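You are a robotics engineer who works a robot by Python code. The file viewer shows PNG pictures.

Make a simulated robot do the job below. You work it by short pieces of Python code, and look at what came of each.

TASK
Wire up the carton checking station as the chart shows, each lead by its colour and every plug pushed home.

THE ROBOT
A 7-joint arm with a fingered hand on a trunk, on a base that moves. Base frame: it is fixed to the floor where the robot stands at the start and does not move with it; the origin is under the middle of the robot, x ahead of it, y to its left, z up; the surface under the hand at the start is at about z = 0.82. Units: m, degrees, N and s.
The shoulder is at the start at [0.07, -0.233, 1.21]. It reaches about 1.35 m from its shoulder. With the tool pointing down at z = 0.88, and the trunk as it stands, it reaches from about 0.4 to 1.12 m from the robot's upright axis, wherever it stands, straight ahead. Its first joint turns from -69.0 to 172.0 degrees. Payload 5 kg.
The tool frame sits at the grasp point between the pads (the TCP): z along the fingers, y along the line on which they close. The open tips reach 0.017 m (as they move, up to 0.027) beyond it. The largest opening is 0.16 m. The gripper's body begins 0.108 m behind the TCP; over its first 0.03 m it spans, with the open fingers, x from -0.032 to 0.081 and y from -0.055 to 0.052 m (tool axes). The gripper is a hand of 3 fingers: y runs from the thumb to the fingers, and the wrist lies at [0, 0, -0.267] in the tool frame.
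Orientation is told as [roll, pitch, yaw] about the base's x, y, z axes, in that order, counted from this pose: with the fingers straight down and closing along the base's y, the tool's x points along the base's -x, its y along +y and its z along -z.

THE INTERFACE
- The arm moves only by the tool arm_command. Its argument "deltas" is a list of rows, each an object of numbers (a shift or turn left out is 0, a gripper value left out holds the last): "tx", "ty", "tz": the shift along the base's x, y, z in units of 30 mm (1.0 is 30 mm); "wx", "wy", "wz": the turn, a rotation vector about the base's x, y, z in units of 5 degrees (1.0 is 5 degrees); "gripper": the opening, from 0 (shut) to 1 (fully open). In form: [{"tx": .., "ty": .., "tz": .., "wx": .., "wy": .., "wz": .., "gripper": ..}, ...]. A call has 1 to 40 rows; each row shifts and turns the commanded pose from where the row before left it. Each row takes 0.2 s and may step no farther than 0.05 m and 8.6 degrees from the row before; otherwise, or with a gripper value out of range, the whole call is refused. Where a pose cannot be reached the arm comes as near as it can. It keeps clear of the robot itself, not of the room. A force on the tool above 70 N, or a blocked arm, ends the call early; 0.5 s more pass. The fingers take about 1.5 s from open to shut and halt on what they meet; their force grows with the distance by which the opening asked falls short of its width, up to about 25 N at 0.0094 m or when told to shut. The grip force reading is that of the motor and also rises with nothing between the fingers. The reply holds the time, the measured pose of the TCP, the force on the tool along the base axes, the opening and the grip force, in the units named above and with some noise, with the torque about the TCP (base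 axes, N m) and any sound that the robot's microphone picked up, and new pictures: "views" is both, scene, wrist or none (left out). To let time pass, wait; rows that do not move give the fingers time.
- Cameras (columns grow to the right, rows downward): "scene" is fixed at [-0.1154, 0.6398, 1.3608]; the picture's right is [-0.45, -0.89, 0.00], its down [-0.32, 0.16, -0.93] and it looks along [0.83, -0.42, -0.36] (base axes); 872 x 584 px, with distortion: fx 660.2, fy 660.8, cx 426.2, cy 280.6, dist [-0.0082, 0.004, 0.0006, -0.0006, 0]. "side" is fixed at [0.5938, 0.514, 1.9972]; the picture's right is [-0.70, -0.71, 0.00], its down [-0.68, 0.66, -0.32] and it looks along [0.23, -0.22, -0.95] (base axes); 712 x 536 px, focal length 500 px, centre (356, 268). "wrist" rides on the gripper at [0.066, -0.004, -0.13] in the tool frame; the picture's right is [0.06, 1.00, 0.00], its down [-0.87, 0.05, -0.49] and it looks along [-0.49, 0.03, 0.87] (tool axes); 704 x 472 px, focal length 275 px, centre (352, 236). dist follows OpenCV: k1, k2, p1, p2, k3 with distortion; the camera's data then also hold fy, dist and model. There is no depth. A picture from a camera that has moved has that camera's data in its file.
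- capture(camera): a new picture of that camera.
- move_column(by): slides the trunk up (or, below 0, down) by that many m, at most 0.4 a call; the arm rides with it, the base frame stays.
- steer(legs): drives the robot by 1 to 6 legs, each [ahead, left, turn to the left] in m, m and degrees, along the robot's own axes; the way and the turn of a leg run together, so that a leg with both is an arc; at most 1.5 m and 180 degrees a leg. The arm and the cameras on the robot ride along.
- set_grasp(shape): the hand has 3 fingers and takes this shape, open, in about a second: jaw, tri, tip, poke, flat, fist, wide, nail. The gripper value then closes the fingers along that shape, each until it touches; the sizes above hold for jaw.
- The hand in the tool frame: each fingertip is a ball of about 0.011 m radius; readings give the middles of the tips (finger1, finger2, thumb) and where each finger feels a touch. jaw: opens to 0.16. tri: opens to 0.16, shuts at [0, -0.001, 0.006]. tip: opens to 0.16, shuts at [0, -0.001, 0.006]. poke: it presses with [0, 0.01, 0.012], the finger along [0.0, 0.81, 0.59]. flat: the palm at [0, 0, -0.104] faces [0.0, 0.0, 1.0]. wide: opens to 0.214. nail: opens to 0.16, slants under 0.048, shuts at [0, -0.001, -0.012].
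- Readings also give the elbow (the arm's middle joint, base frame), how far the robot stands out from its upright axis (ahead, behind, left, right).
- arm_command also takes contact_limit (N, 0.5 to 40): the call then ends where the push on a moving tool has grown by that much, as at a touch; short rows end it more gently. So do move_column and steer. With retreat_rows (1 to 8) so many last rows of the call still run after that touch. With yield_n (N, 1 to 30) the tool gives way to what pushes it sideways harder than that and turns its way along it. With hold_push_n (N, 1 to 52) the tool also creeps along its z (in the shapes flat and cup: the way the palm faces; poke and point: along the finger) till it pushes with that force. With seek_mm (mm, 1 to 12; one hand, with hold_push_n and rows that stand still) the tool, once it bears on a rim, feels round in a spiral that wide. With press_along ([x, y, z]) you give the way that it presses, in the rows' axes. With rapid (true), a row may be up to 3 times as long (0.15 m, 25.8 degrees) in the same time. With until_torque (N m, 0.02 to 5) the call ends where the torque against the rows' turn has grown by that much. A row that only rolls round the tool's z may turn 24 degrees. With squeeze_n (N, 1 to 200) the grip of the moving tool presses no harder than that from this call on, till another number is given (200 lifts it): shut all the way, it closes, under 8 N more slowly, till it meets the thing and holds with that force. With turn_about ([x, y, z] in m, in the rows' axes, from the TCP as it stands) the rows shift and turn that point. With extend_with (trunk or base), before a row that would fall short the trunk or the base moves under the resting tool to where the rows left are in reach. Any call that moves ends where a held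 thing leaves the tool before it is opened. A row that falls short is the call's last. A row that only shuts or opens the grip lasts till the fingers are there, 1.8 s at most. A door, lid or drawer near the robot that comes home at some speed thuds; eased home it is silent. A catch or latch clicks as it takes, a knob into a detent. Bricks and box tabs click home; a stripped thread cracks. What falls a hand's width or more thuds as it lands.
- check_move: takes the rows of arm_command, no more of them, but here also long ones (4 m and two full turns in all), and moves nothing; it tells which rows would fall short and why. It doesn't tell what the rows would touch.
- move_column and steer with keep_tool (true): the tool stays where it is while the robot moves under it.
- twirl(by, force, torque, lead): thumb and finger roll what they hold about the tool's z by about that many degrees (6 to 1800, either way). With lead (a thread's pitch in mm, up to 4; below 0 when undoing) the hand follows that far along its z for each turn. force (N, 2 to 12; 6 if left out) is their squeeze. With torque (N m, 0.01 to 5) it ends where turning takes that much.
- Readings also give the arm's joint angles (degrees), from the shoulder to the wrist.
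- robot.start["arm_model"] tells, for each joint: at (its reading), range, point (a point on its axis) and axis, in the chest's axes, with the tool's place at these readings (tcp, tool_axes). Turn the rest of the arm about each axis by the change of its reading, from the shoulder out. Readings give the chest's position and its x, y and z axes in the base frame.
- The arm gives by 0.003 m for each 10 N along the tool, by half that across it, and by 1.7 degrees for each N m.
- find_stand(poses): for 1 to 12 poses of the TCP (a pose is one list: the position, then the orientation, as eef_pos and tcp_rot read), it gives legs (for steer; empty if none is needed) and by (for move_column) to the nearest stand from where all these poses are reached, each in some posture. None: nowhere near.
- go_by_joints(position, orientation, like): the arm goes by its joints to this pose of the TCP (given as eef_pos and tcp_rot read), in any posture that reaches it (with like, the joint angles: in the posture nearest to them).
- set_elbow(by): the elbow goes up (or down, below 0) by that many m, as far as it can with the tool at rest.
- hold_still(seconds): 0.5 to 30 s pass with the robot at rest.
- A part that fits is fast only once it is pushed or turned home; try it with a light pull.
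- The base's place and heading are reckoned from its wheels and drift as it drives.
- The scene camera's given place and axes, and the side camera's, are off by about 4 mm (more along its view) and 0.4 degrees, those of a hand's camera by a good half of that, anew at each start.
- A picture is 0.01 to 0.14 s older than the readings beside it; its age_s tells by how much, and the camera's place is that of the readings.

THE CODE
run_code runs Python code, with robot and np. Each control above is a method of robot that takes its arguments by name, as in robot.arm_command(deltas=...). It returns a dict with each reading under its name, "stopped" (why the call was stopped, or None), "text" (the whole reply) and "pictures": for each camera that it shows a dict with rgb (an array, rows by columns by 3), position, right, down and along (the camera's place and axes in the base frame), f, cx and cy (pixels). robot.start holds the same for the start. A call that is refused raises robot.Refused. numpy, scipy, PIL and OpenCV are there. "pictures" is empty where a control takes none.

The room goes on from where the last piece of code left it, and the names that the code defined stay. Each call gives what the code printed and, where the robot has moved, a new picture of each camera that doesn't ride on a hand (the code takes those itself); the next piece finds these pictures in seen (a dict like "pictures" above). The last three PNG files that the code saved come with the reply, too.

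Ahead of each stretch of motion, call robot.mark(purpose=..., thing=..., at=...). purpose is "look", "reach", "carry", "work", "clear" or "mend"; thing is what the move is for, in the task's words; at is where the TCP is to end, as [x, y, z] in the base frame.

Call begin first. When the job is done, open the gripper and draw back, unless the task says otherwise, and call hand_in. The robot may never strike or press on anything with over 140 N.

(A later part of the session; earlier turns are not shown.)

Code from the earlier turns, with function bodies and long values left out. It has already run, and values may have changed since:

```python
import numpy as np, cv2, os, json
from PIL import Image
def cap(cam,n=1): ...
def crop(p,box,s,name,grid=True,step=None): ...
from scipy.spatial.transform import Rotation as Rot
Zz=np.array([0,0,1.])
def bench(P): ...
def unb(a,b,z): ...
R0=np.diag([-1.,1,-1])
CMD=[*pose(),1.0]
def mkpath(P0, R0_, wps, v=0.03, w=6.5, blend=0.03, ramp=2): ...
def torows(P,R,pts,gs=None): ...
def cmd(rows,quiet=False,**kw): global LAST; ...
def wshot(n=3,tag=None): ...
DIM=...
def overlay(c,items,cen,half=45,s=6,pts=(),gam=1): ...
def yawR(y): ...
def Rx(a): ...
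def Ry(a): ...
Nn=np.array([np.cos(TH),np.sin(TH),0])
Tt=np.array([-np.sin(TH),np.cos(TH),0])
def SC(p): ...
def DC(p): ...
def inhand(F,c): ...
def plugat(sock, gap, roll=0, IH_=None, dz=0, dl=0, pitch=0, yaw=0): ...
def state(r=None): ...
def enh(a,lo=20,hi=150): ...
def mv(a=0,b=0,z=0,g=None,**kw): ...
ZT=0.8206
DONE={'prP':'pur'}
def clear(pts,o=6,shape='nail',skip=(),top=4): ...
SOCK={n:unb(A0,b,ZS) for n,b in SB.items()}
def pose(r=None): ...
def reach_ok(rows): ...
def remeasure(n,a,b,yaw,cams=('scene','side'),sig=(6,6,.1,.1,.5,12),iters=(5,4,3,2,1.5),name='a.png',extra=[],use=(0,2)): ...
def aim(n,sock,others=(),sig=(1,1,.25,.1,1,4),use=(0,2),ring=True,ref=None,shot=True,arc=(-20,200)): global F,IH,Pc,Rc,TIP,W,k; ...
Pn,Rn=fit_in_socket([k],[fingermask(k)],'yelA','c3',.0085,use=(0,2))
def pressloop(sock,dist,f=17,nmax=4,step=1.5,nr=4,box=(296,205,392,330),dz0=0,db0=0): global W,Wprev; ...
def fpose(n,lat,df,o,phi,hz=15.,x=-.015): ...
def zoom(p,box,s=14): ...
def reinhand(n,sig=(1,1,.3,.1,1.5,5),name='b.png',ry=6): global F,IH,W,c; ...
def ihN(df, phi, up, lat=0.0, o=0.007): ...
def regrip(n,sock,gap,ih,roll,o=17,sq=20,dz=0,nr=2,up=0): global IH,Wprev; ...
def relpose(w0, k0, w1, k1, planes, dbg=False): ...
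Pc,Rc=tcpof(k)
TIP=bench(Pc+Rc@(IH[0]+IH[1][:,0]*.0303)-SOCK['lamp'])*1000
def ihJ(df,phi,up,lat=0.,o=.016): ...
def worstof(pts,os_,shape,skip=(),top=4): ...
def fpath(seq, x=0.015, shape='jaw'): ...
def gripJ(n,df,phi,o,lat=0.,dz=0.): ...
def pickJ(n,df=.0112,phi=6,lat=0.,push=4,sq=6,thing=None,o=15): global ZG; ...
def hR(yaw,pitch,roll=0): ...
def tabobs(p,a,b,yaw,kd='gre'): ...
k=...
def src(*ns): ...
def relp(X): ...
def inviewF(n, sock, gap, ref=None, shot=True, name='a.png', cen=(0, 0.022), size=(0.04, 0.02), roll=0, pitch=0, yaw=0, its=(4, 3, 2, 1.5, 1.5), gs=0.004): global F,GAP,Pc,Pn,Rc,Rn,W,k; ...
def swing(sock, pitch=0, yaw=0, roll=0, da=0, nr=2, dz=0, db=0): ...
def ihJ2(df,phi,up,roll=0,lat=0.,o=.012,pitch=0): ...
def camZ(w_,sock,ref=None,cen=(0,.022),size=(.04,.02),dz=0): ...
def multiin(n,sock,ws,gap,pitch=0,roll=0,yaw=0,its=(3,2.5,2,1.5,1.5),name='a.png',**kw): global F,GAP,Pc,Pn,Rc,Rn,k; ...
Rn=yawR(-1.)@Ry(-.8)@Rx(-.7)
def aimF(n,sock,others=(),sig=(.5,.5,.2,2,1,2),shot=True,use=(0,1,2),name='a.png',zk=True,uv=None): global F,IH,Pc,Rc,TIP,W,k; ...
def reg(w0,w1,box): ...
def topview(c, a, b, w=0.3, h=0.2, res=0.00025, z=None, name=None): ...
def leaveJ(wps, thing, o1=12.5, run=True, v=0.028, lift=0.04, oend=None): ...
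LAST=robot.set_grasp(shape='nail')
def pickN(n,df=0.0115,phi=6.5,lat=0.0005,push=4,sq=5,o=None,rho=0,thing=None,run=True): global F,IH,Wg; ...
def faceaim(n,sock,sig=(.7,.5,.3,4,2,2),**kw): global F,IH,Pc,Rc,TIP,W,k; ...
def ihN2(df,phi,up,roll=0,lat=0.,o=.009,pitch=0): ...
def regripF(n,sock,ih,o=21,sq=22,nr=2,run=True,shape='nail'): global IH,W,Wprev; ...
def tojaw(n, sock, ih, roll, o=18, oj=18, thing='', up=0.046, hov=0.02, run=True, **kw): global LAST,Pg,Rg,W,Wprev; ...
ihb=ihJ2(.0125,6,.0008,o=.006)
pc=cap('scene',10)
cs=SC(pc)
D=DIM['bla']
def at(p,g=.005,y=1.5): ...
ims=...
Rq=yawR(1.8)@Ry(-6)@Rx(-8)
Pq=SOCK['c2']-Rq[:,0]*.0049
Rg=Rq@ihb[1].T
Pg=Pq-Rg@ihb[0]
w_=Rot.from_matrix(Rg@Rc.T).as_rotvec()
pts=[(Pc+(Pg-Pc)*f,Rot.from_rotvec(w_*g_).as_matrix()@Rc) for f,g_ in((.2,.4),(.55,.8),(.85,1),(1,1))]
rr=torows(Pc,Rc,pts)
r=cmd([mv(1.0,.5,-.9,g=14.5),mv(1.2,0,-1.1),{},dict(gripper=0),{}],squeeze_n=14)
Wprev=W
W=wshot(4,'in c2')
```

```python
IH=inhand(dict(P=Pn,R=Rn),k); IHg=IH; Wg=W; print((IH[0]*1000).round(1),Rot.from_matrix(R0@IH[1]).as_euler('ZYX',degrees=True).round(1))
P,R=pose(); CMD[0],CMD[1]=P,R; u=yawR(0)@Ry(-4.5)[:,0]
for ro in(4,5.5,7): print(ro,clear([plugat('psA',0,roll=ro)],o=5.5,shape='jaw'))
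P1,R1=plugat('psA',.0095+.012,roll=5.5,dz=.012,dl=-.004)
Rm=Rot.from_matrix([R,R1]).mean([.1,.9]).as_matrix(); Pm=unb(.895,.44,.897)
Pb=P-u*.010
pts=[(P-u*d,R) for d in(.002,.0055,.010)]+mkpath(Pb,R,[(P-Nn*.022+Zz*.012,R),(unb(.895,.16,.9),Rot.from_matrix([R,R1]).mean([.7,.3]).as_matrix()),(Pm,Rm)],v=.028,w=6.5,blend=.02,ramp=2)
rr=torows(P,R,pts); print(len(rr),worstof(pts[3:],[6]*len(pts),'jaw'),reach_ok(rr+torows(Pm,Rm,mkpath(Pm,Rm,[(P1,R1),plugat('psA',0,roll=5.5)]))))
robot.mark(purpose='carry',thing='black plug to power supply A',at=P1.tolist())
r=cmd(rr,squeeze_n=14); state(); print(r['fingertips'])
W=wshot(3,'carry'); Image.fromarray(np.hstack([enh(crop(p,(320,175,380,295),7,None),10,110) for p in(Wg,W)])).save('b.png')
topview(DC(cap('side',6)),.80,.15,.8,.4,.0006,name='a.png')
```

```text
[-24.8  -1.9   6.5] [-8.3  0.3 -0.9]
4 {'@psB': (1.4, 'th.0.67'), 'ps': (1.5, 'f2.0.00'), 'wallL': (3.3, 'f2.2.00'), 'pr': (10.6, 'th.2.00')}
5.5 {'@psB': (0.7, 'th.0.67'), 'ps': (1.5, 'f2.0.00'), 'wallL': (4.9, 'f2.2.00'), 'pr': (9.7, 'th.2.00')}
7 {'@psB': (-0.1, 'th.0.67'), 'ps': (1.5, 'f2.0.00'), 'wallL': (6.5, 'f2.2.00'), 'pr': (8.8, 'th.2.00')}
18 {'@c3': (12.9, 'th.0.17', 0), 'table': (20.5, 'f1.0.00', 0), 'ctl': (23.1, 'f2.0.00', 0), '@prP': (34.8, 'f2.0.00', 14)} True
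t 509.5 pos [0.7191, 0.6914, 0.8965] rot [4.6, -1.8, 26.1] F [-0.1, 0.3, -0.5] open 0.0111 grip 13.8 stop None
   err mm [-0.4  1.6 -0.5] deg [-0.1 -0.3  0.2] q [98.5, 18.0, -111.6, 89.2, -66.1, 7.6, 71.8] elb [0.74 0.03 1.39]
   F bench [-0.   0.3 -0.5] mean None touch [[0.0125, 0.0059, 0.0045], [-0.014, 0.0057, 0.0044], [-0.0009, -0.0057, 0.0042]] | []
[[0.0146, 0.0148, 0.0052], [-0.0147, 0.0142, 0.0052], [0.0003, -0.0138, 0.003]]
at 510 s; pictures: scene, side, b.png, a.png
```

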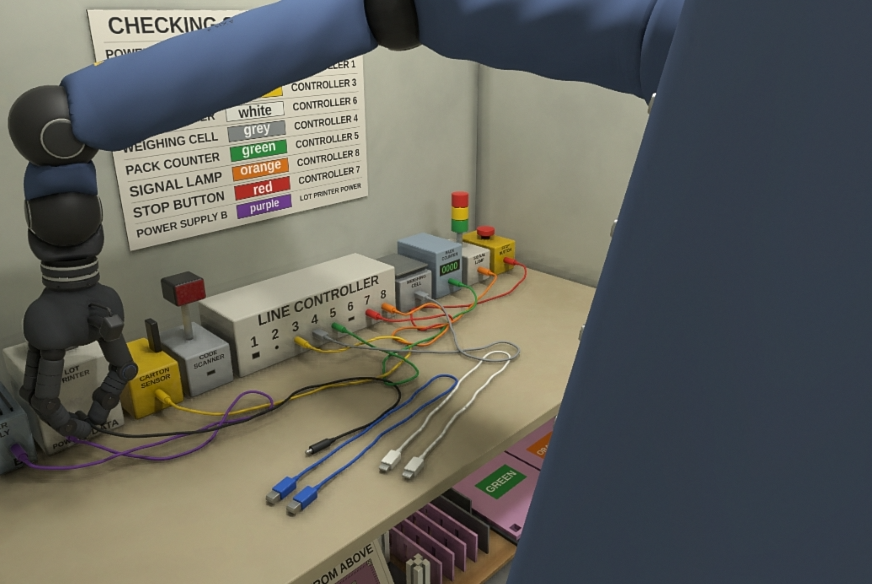

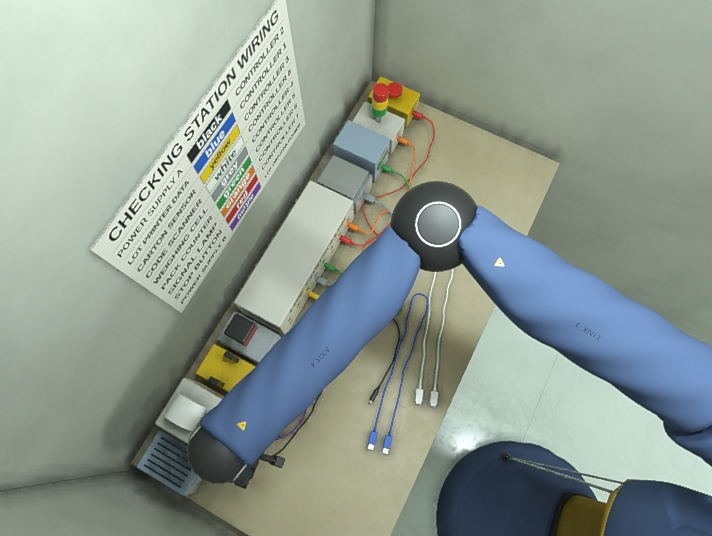

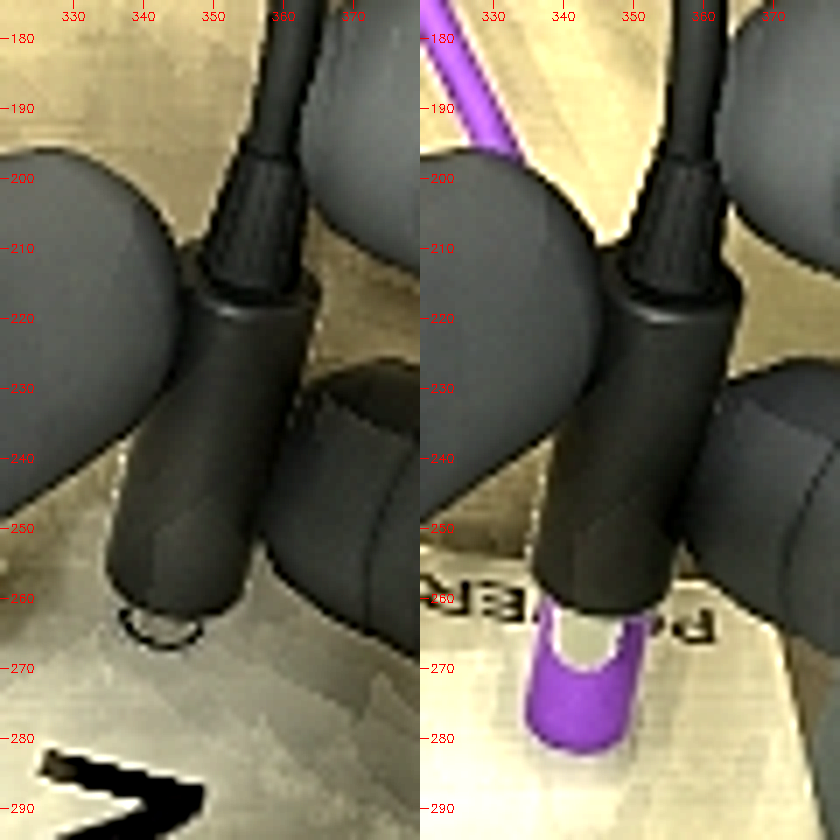

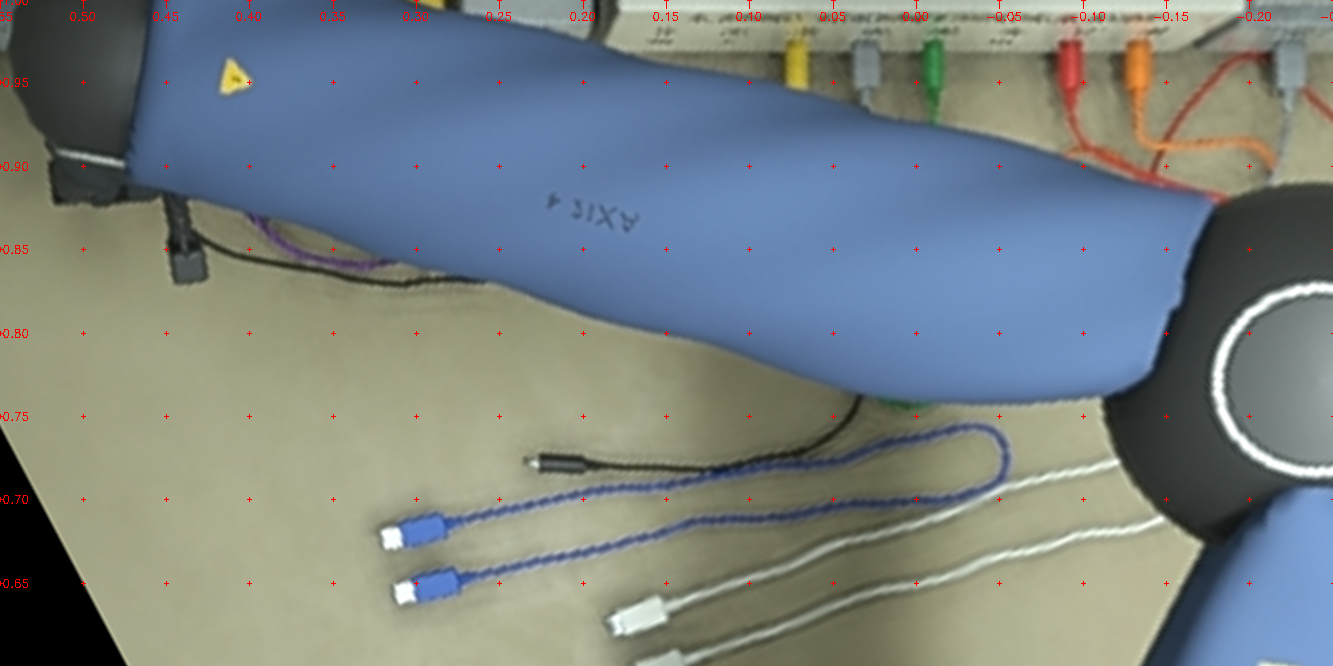

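```python
pc=cap('scene',8)
Image.fromarray(pc['rgb'][300:470,270:540]).resize((1458,918),Image.LANCZOS).save('b.png')
Image.fromarray(W['rgb']).resize((1408,944),Image.LANCZOS).save('a.png')
```

```text
at 510 s; pictures: b.png, a.png
```

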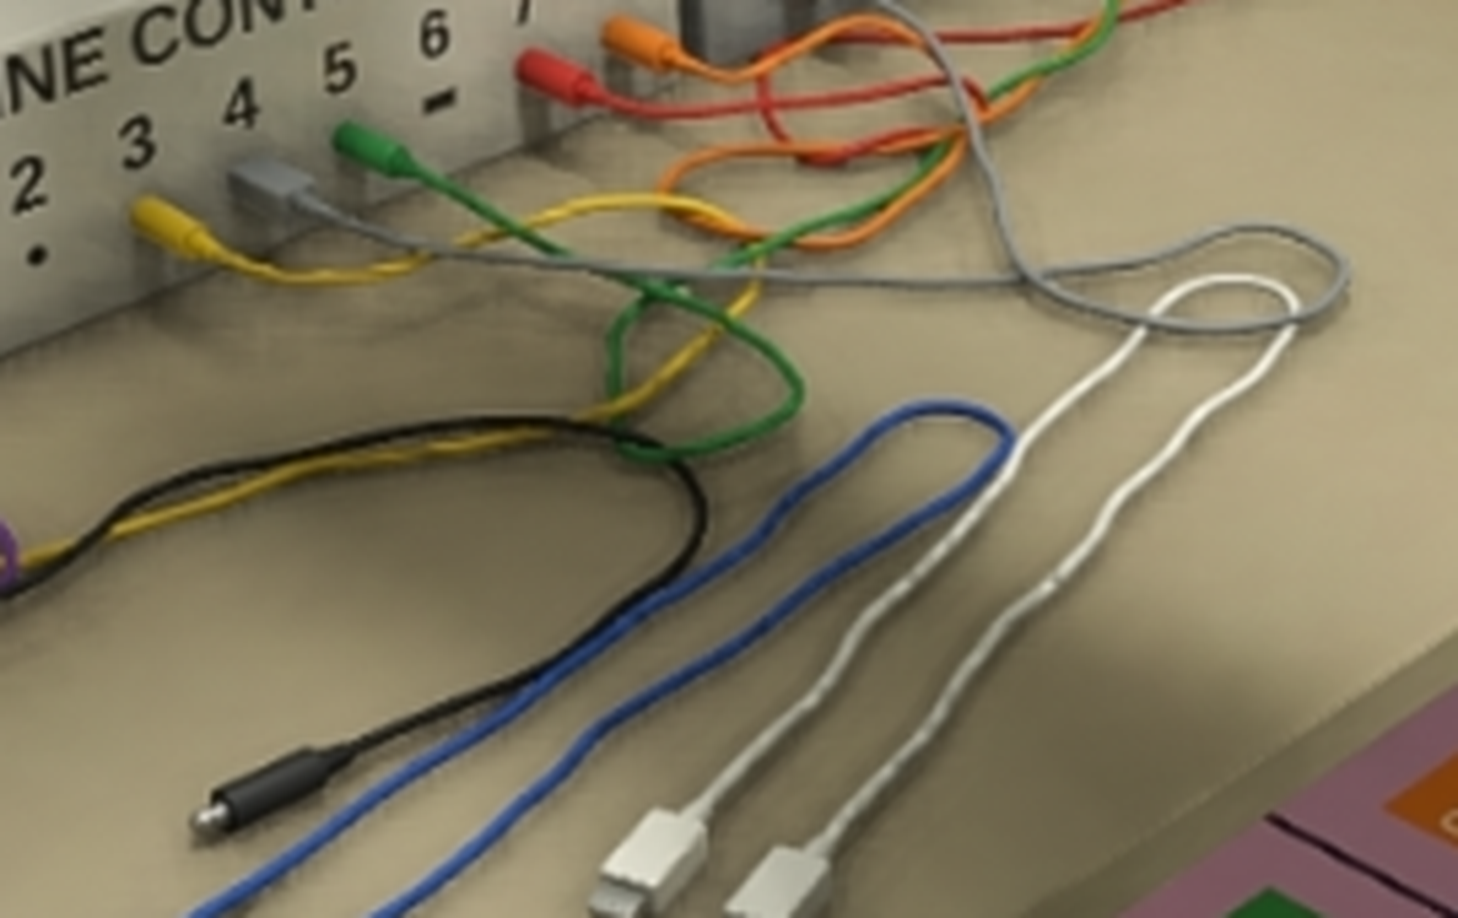

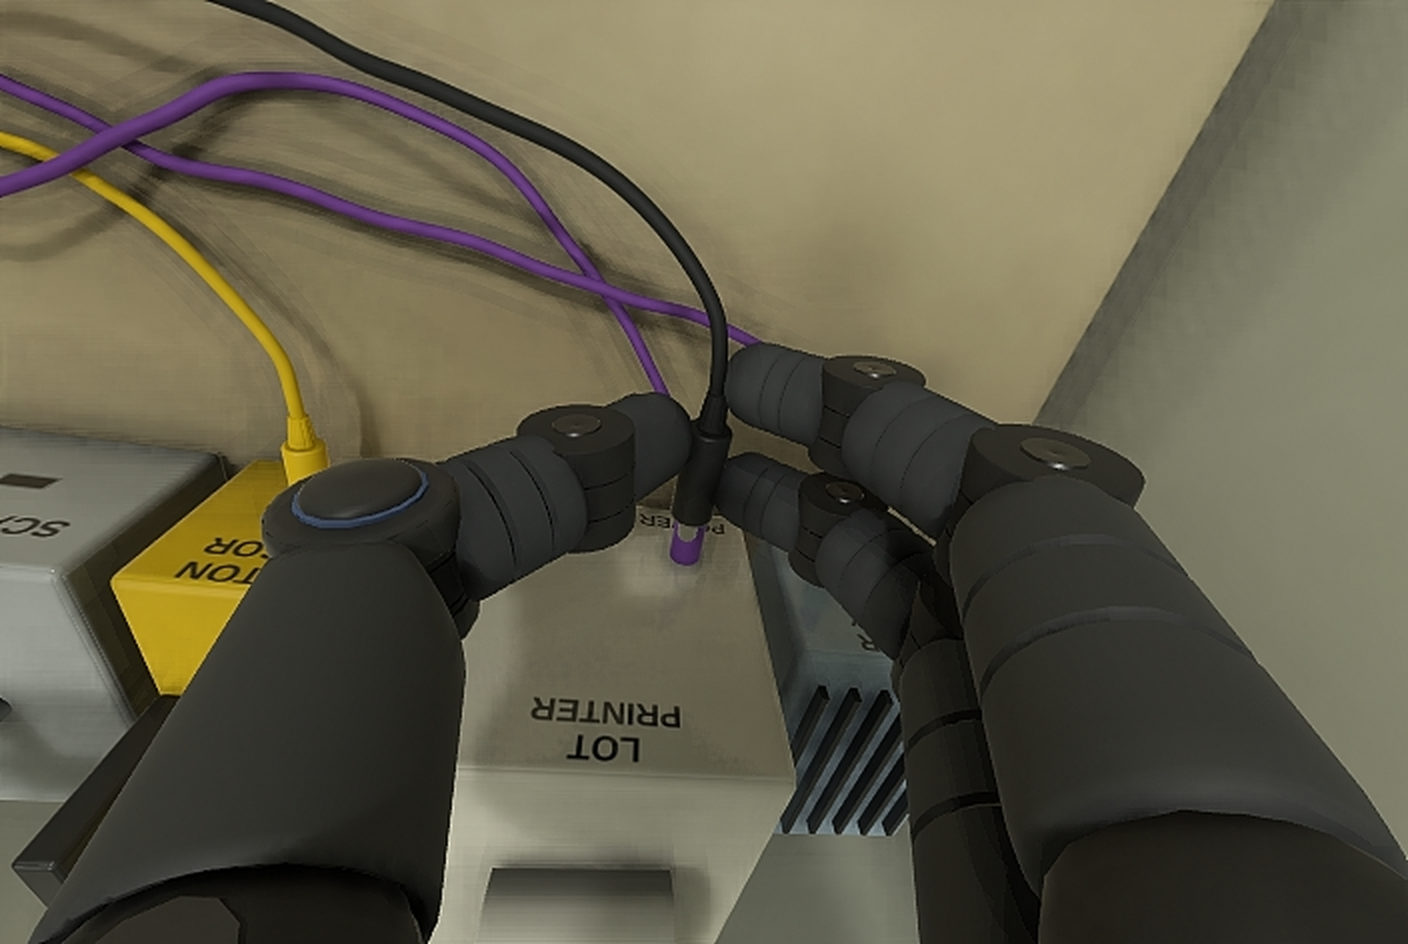

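```python
P,R=pose(); CMD[0],CMD[1]=P,R
P1,R1=plugat('psA',.0095+.013,roll=5.5,dz=.013,dl=-.006)
pts=mkpath(P,R,[(P1-Nn*.008+Zz*.018-Tt*.012,R1),(P1,R1)],v=.02,w=6.5,blend=.015,ramp=2)
rr=torows(P,R,pts); print(len(rr),worstof(pts,[6]*len(pts),'jaw'),reach_ok(rr))
r=cmd(rr); state(); print(r['fingertips'])
aim('blaA','psA',sig=(.7,.7,.25,.1,1,3)); print(bench(Pc-pose()[0])*1000,clear([(Pc,Rc)],o=5.5,shape='jaw'))
Image.fromarray(W['rgb']).resize((1408,944),Image.LANCZOS).save('b.png')
```

```text
8 {'@psB': (8.9, 'th.0.17', 7), 'wallL': (10.7, 'f2.2.00', 7), 'ps': (24.0, 'f2.0.00', 7), 'pr': (27.4, 'th.2.00', 7)} True
t 512.8 pos [0.7136, 0.7972, 0.8696] rot [6.3, -1.6, 26.1] F [-0.2, 0.5, 0.4] open 0.0111 grip 14.5 stop None
   err mm [ 0.1 -0.7 -1.1] deg [ 0.2 -0.3  0.1] q [95.1, 7.8, -111.7, 75.4, -64.3, 10.4, 69.5] elb [0.74 0.13 1.36]
   F bench [-0.   0.5  0.4] mean None touch [[0.0124, 0.0065, 0.0041], [-0.0133, 0.0061, 0.0048], [-0.001, -0.0051, 0.004]] | []
[[0.0146, 0.0148, 0.0052], [-0.0147, 0.0142, 0.0052], [0.0003, -0.0138, 0.003]]
loc shift [ 0.51 -0.09  0.36] [ 0.01 -0.02 -0.01] {'psA': [0.0, -0.0]}
in hand [-24.7  -1.5   6.5] [-7.6  0.5 -0.9] [0.2  0.15 0.23 0.1  0.95 0.41] tips [[-41.1, 10.9, 1.1], [-12.0, 14.2, 1.4], [-23.2, -15.6, 3.1]]
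tip rel socket [-11.   -7.4  12.8] ypr [ 0.8 -0.4  5.5]
[ 2.04230042 -1.29078048  0.49516348] {'@psB': (6.6, 'th.0.00'), 'wallL': (12.9, 'f2.2.00'), 'ps': (21.9, 'f2.0.00'), 'pr': (25.3, 'th.2.00')}
at 513 s; pictures: scene, side, a.png, b.png
```

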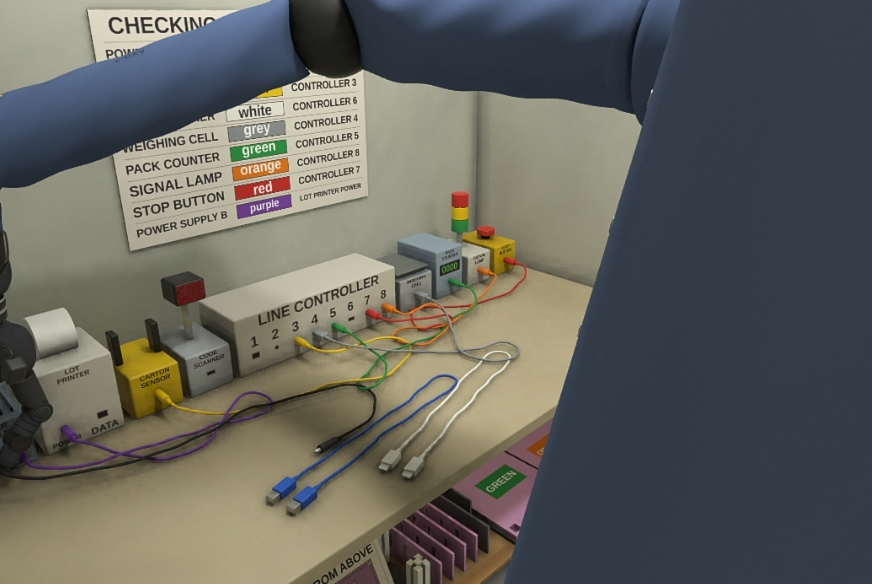

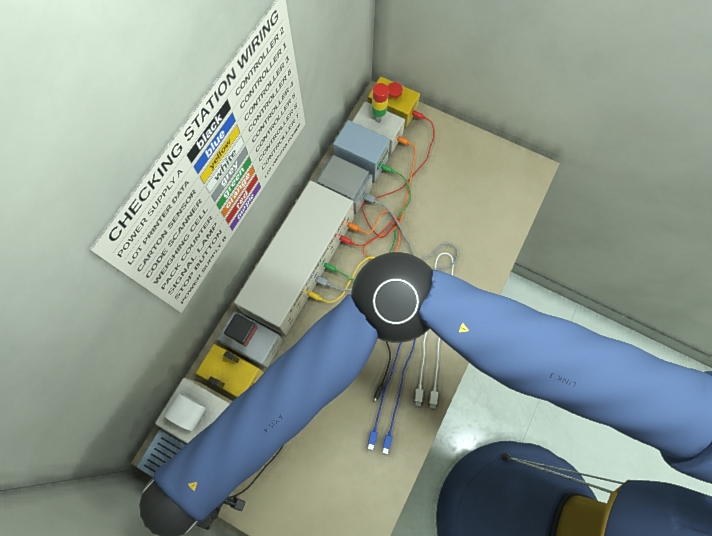

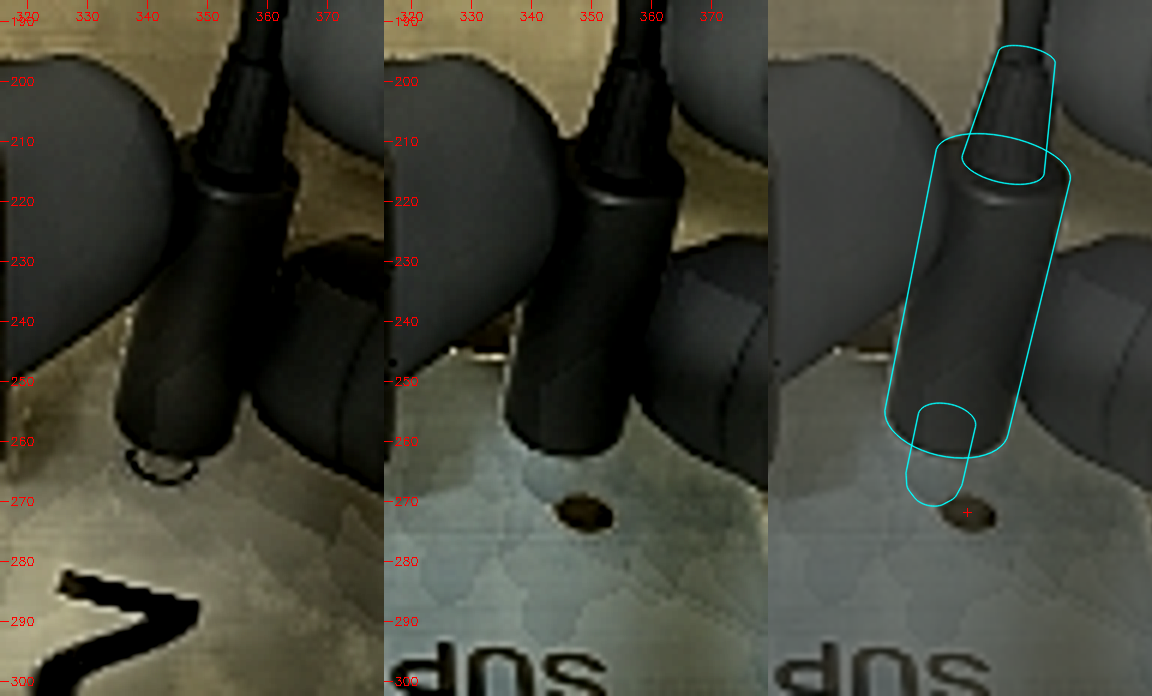

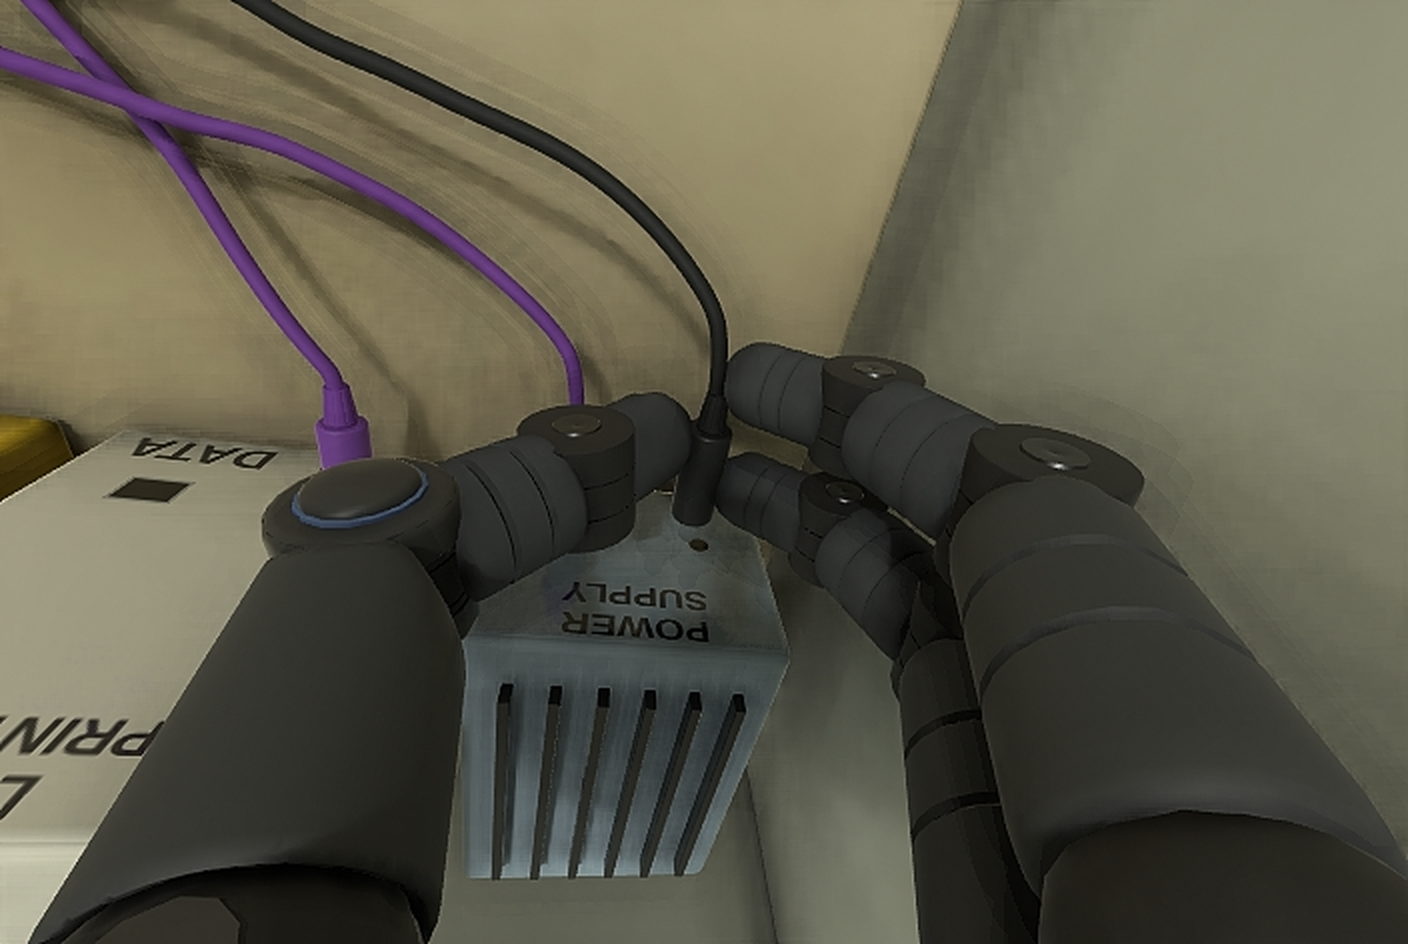

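```python
for uv in((376.5,392),(387,466)):
    print([bench(k.onplane(np.array(uv,float),unb(a_,0,0),Nn)).round(4) for a_ in(1.125,1.135)])
print('table edge',bench(k.onplane(np.array([480.,1.]),unb(0,0,ZT),Zz)).round(4),bench(k.onplane(np.array([422.5,170.]),unb(0,0,ZT),Zz)).round(4))
robot.mark(purpose='work',thing='black plug into power supply A',at=plugat('psA',0,roll=4.5)[0].tolist())
P1,R1=plugat('psA',.0095+.003,roll=4.5); print(clear([(P1,R1)],o=5.5,shape='jaw'))
pts=mkpath(Pc,Rc,[(P1-Nn*.004+Zz*.005,R1),(P1,R1)],v=.005,w=3,blend=.004,ramp=0); rr=torows(Pc,Rc,pts); CMD[0],CMD[1]=pose()
r=cmd(rr,contact_limit=3); state()
aim('blaA','psA',sig=(.5,.5,.25,.1,1,2),arc=(-5,185)); print(bench(Pc-pose()[0])*1000,clear([(Pc,Rc)],o=5.5,shape='jaw'))
```

```text
[array([1.125 , 0.6142, 0.84  ]), array([1.135 , 0.6179, 0.8343])]
[array([1.125 , 0.6118, 0.9003]), array([1.135 , 0.6154, 0.897 ])]
table edge [0.8172 0.5914 0.8206] [0.904  0.5917 0.8206]
{'@psB': (2.8, 'th.0.67'), 'wallL': (4.0, 'f2.2.00'), 'ps': (13.6, 'f2.0.00'), 'table': (19.2, 'th.0.00')}
t 514.3 pos [0.7188, 0.8068, 0.8569] rot [5.5, -0.9, 25.2] F [-0.6, -0.4, -0.4] open 0.0111 grip 13.9 stop None
   err mm [-0.1 -0.4 -0.2] deg [ 0.1  0.2 -0.1] q [94.1, 5.8, -112.2, 71.8, -64.8, 11.4, 68.9] elb [0.74 0.15 1.35]
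   F bench [-0.7 -0.2 -0.4] mean None touch [[0.0136, 0.0062, 0.0034], [-0.014, 0.006, 0.0052], [-0.0014, -0.0052, 0.0042]] | []
loc shift [-0.1   0.7   0.03] [0.   0.   0.03] {'psA': [-0.0, 0.0]}
in hand [-24.7  -1.7   6.5] [-7.9  0.7 -0.9] [0.2  0.12 0.23 0.1  0.95 0.38] tips [[-41.2, 10.9, 1.0], [-12.1, 14.3, 1.4], [-23.2, -15.5, 3.0]]
tip rel socket [-4.2  0.6 -0.4] ypr [-0.4  0.5  4.7]
[ 1.0139901  -0.02458746  0.4571347 ] {'wallL': (3.3, 'f2.2.00'), '@psB': (3.8, 'th.0.67'), 'ps': (14.8, 'f2.0.00'), 'table': (18.9, 'th.0.00')}
at 514 s; pictures: scene, side, a.png
```

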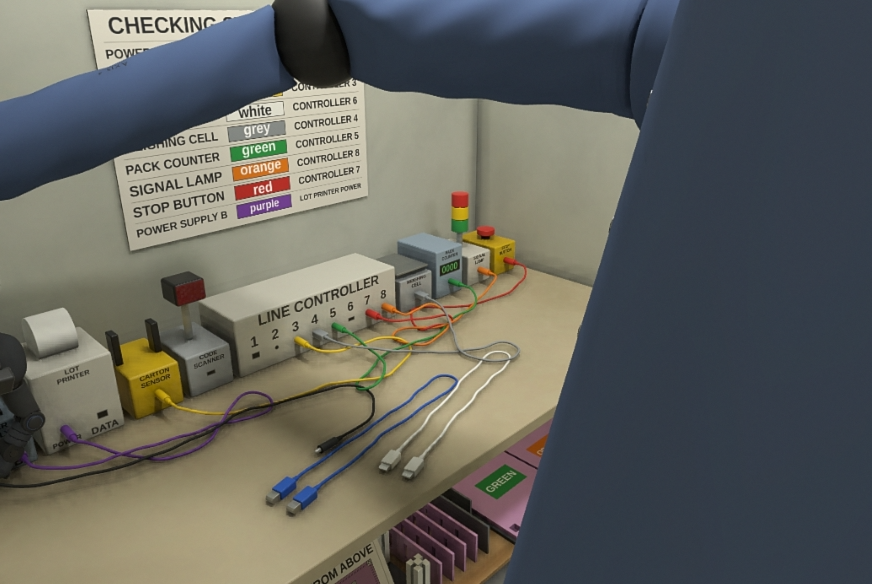

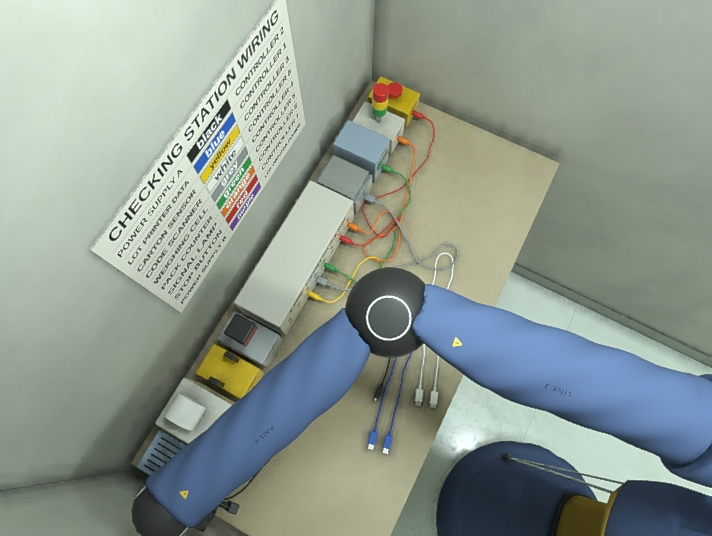

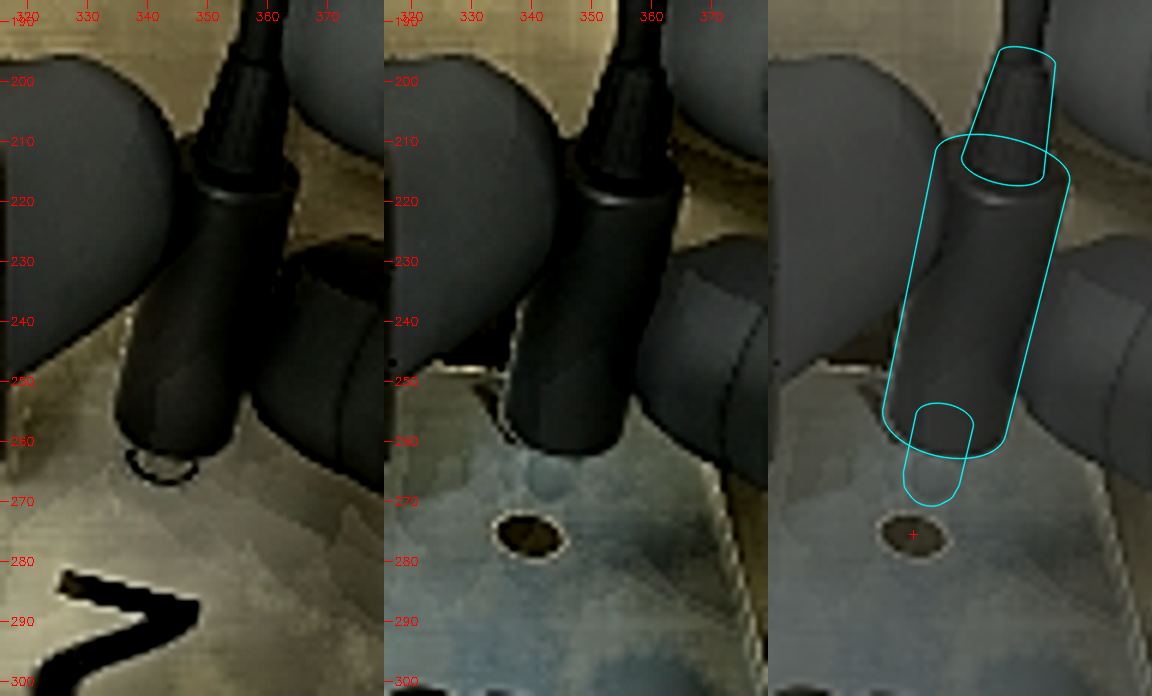

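```python
Ps=pose()[0]; CMD[0],CMD[1]=pose(); Wprev=W
r=cmd([mv(1.5,-.6,.7)]+[mv(1.3)]*5,contact_limit=3.5); state(); d=bench(pose()[0]-Ps)*1000; print('moved',d.round(1),'depth',round(d[0]+TIP[0],1),bench(np.array(r['ft_torque'])).round(2))
W=wshot(4,'feed psA'); Image.fromarray(np.hstack([enh(crop(p,(320,190,380,300),9,None),10,110) for p in(Wprev,W)])).save('b.png')
multiin('blaA','psA',[W],.0095-max(0,d[0]+TIP[0])/1000,roll=4.5,its=(2.5,2,1.5,1.5),cen=(-.015,.028),size=(.04,.022))
```

```text
t 516.4 pos [0.7257, 0.8086, 0.8576] rot [5.5, -1.0, 25.3] F [-2.6, -0.9, 0.2] open 0.0111 grip 14.3 stop stopped in row 6: the force on the tool changed by as much as was asked; the commanded pose now lies on the row's line, as far along as the tool got
   err mm [-0.9  0.2  0. ] deg [ 0.  -0.1  0.1] q [94.1, 5.6, -112.3, 70.7, -64.9, 11.8, 68.0] elb [0.74 0.15 1.35]
   F bench [-2.8 -0.1  0.2] mean None touch [[0.0132, 0.0059, 0.0041], [-0.0147, 0.0057, 0.0048], [-0.0014, -0.0051, 0.0045]] | []
moved [ 7.1 -0.4  0.7] depth 3.0 [-0.   -0.01  0.  ]
gap 6.5(0.6) yaw 1.4(0.8) pitch 2.1(3.1) roll 4.3(2.0) off 0.2 0.0 cam-arm [[1.4, -0.8, 0.0]]
   balls [[-40.6, 11.4, -0.6], [-11.4, 14.1, 0.8], [-23.3, -15.4, 1.8]] touch [[-38.3, 2.7, 0.4], [-10.5, 5.6, 1.1], [-22.5, -6.6, 0.6]]
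at 516 s; pictures: scene, side, b.png, a.png
```

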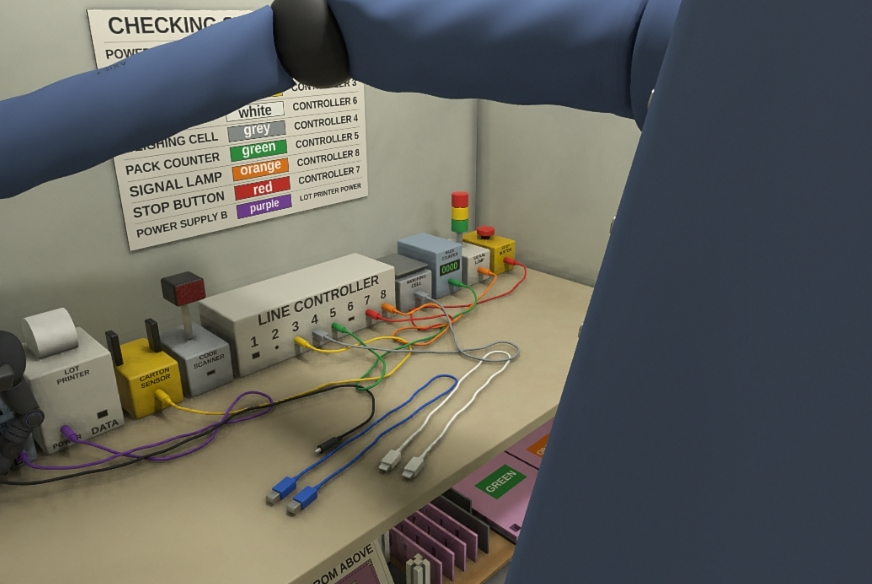

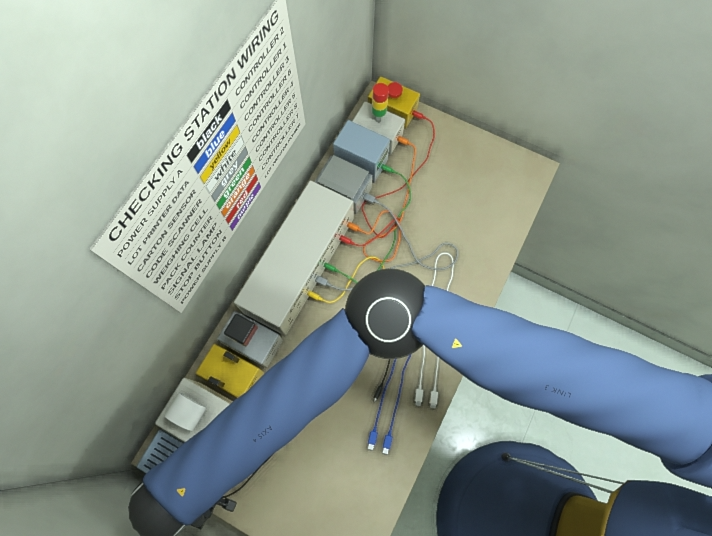

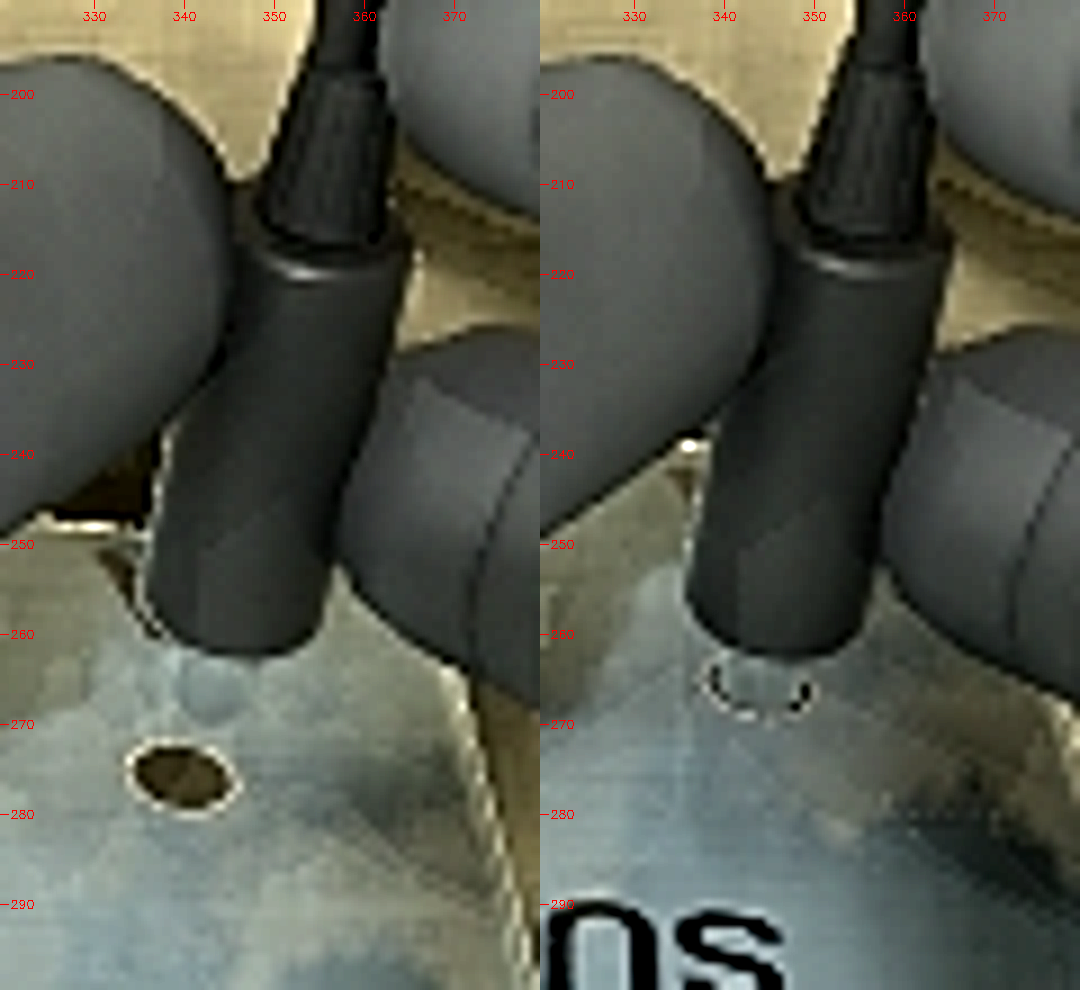

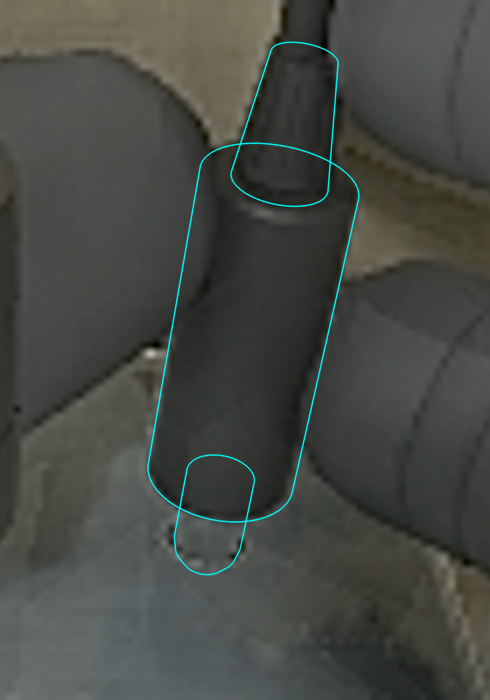

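```python
r=cmd([{},{}],squeeze_n=22,quiet=True); print(r['finger_force'],r['opening'],r['fingertips'])
snap=pressloop('psA',6.5,f=17,nmax=3,nr=5,box=(310,185,390,300))
print(bench(np.array(LAST['ft_torque'])).round(2))
try: multiin('blaA','psA',[W],.0005 if snap else .003,roll=4.5,its=(2.5,2,1.5,1.5),name='b.png',cen=(-.015,.028),size=(.04,.022))
except Exception as e: print(e)
```

```text
22.0 0.0107 [[0.0146, 0.0148, 0.0052], [-0.0147, 0.0142, 0.0052], [0.0001, -0.013, 0.0029]]
0 moved [6.4 0.9 0.2] F [-15.9  -2.3   0.1] 0.0103 22.6 None SNAP
   F bench [-15.9  -2.3   0.1] mean [-11.09, -5.3, -0.7] touch [[0.0132, 0.0062, 0.0038], [-0.0136, 0.0067, 0.0048], [-0.0009, -0.0054, 0.0035]] | ['heard: snap']
[0.01 0.08 0.  ]
gap -0.3(0.4) yaw 1.4(0.7) pitch 2.5(2.9) roll 4.4(2.0) off 0.2 0.0 cam-arm [[2.3, -1.4, 0.0]]
   balls [[-40.4, 10.3, -0.7], [-11.1, 14.1, 0.9], [-22.8, -14.6, 2.1]] touch [[-37.9, 3.1, 0.9], [-11.3, 6.6, 1.2], [-22.6, -6.9, 1.7]]
at 519 s; pictures: scene, side, a.png, b.png
```

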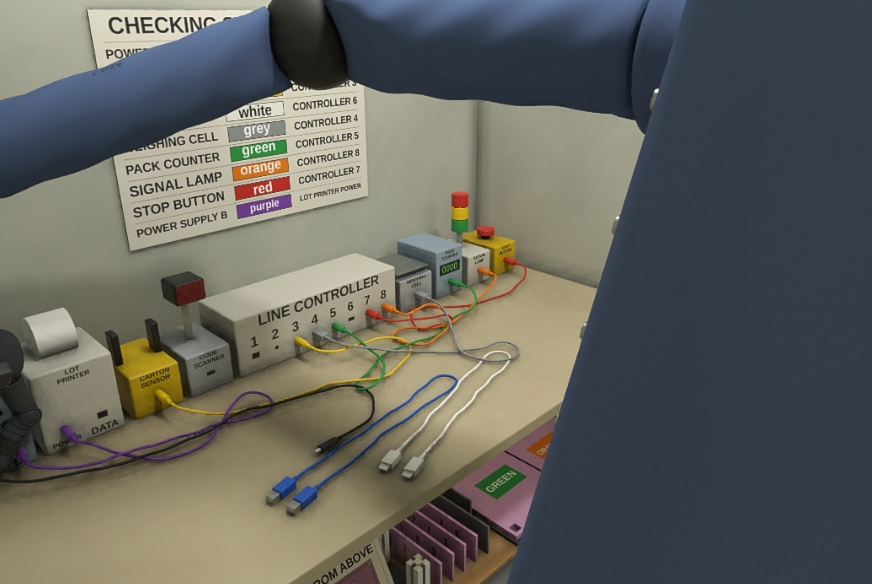

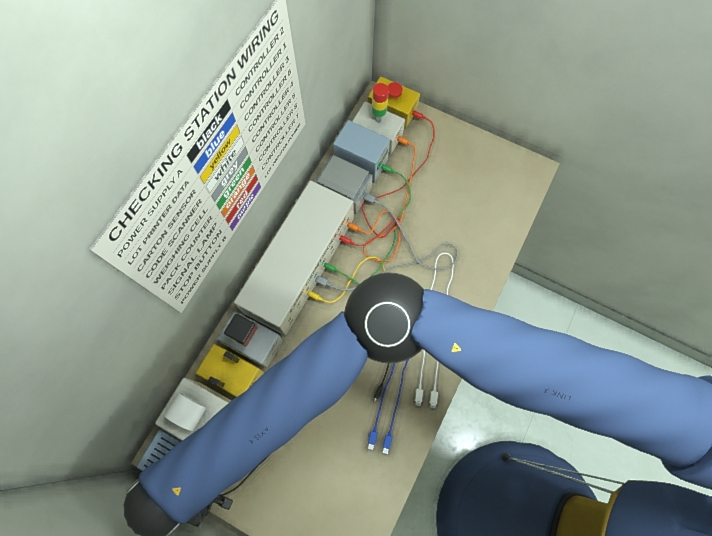

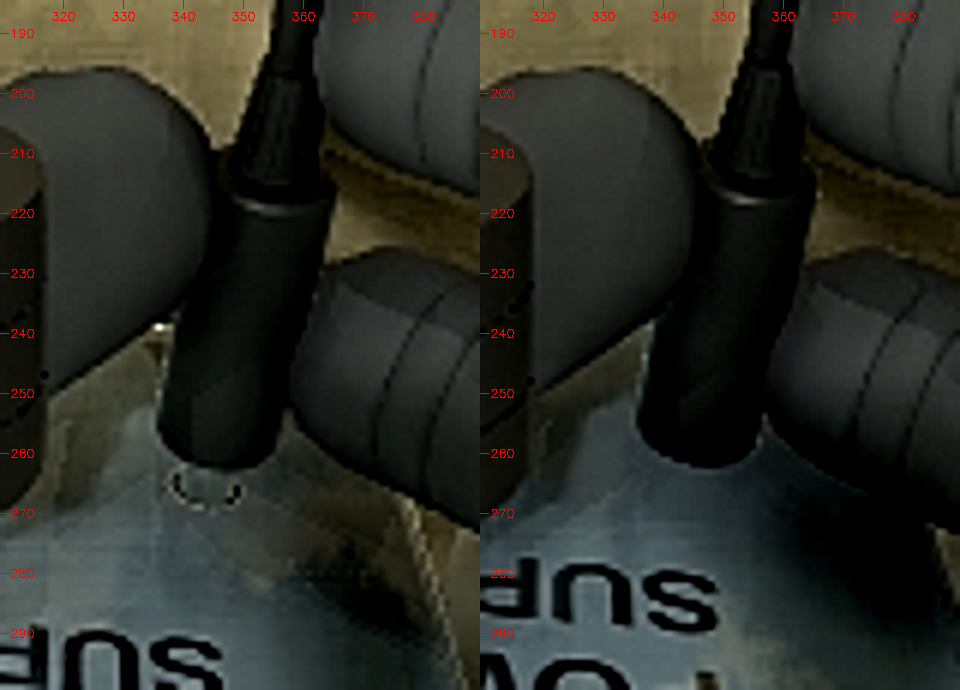

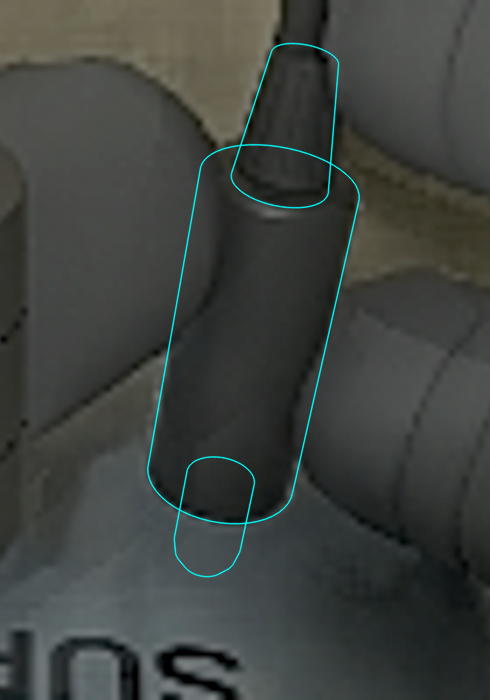

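```python
DONE['psA']='bla'
remeasure('blaB',.720,.212,95,cams=('scene',),sig=(10,15,.1,.1,.5,15),iters=(8,6,4,3,2,1.5))
P0,Rh=fpose('blaB',22,14,56,5,16); Ph=P0+Zz*.062-Nn*.012; print(bench(Ph))
P,R=pose(); CMD[0],CMD[1]=P,R; unload=3.6
r0=[mv(-unload*.5),mv(-unload*.5,-.5,g=13.5),mv(z=2.5),mv(0,-1.5,4.5),mv(0,-2.5,7.5)]
P1=P+Zz*.0145-Tt*.004
pts=mkpath(P1,R,[(P+Zz*.05-Nn*.012-Tt*.018,R),(unb(.84,.42,.915),Rot.from_matrix([R,Rh]).mean([.65,.35]).as_matrix()),(Ph,Rh)],v=.03,w=7,blend=.02,ramp=1); n=len(pts)
gs=[13.5 if i<4 else 13.5+(120-13.5)*min(1,(i-3)/(n-7)) for i in range(n)]
rows=torows(P1,R,pts,[None if (i==0 or gs[i]==gs[i-1]) else g_/160 for i,g_ in enumerate(gs)]); print(n,worstof(pts,gs,'jaw'),reach_ok(r0+rows))
```

```text
blaB [0.7085 0.2156 0.8265] [101.9   0.    0. ] [41] 0.34
[0.71950411 0.19440165 0.8931    ]
18 {'ps': (7.2, 'f2.0.00', 0), 'wallL': (8.6, 'f2.2.00', 0), 'pr': (9.9, 'th.2.00', 0), '@psB': (11.8, 'th.0.00', 0)} True
at 519 s; pictures: scene, side, a.png
```

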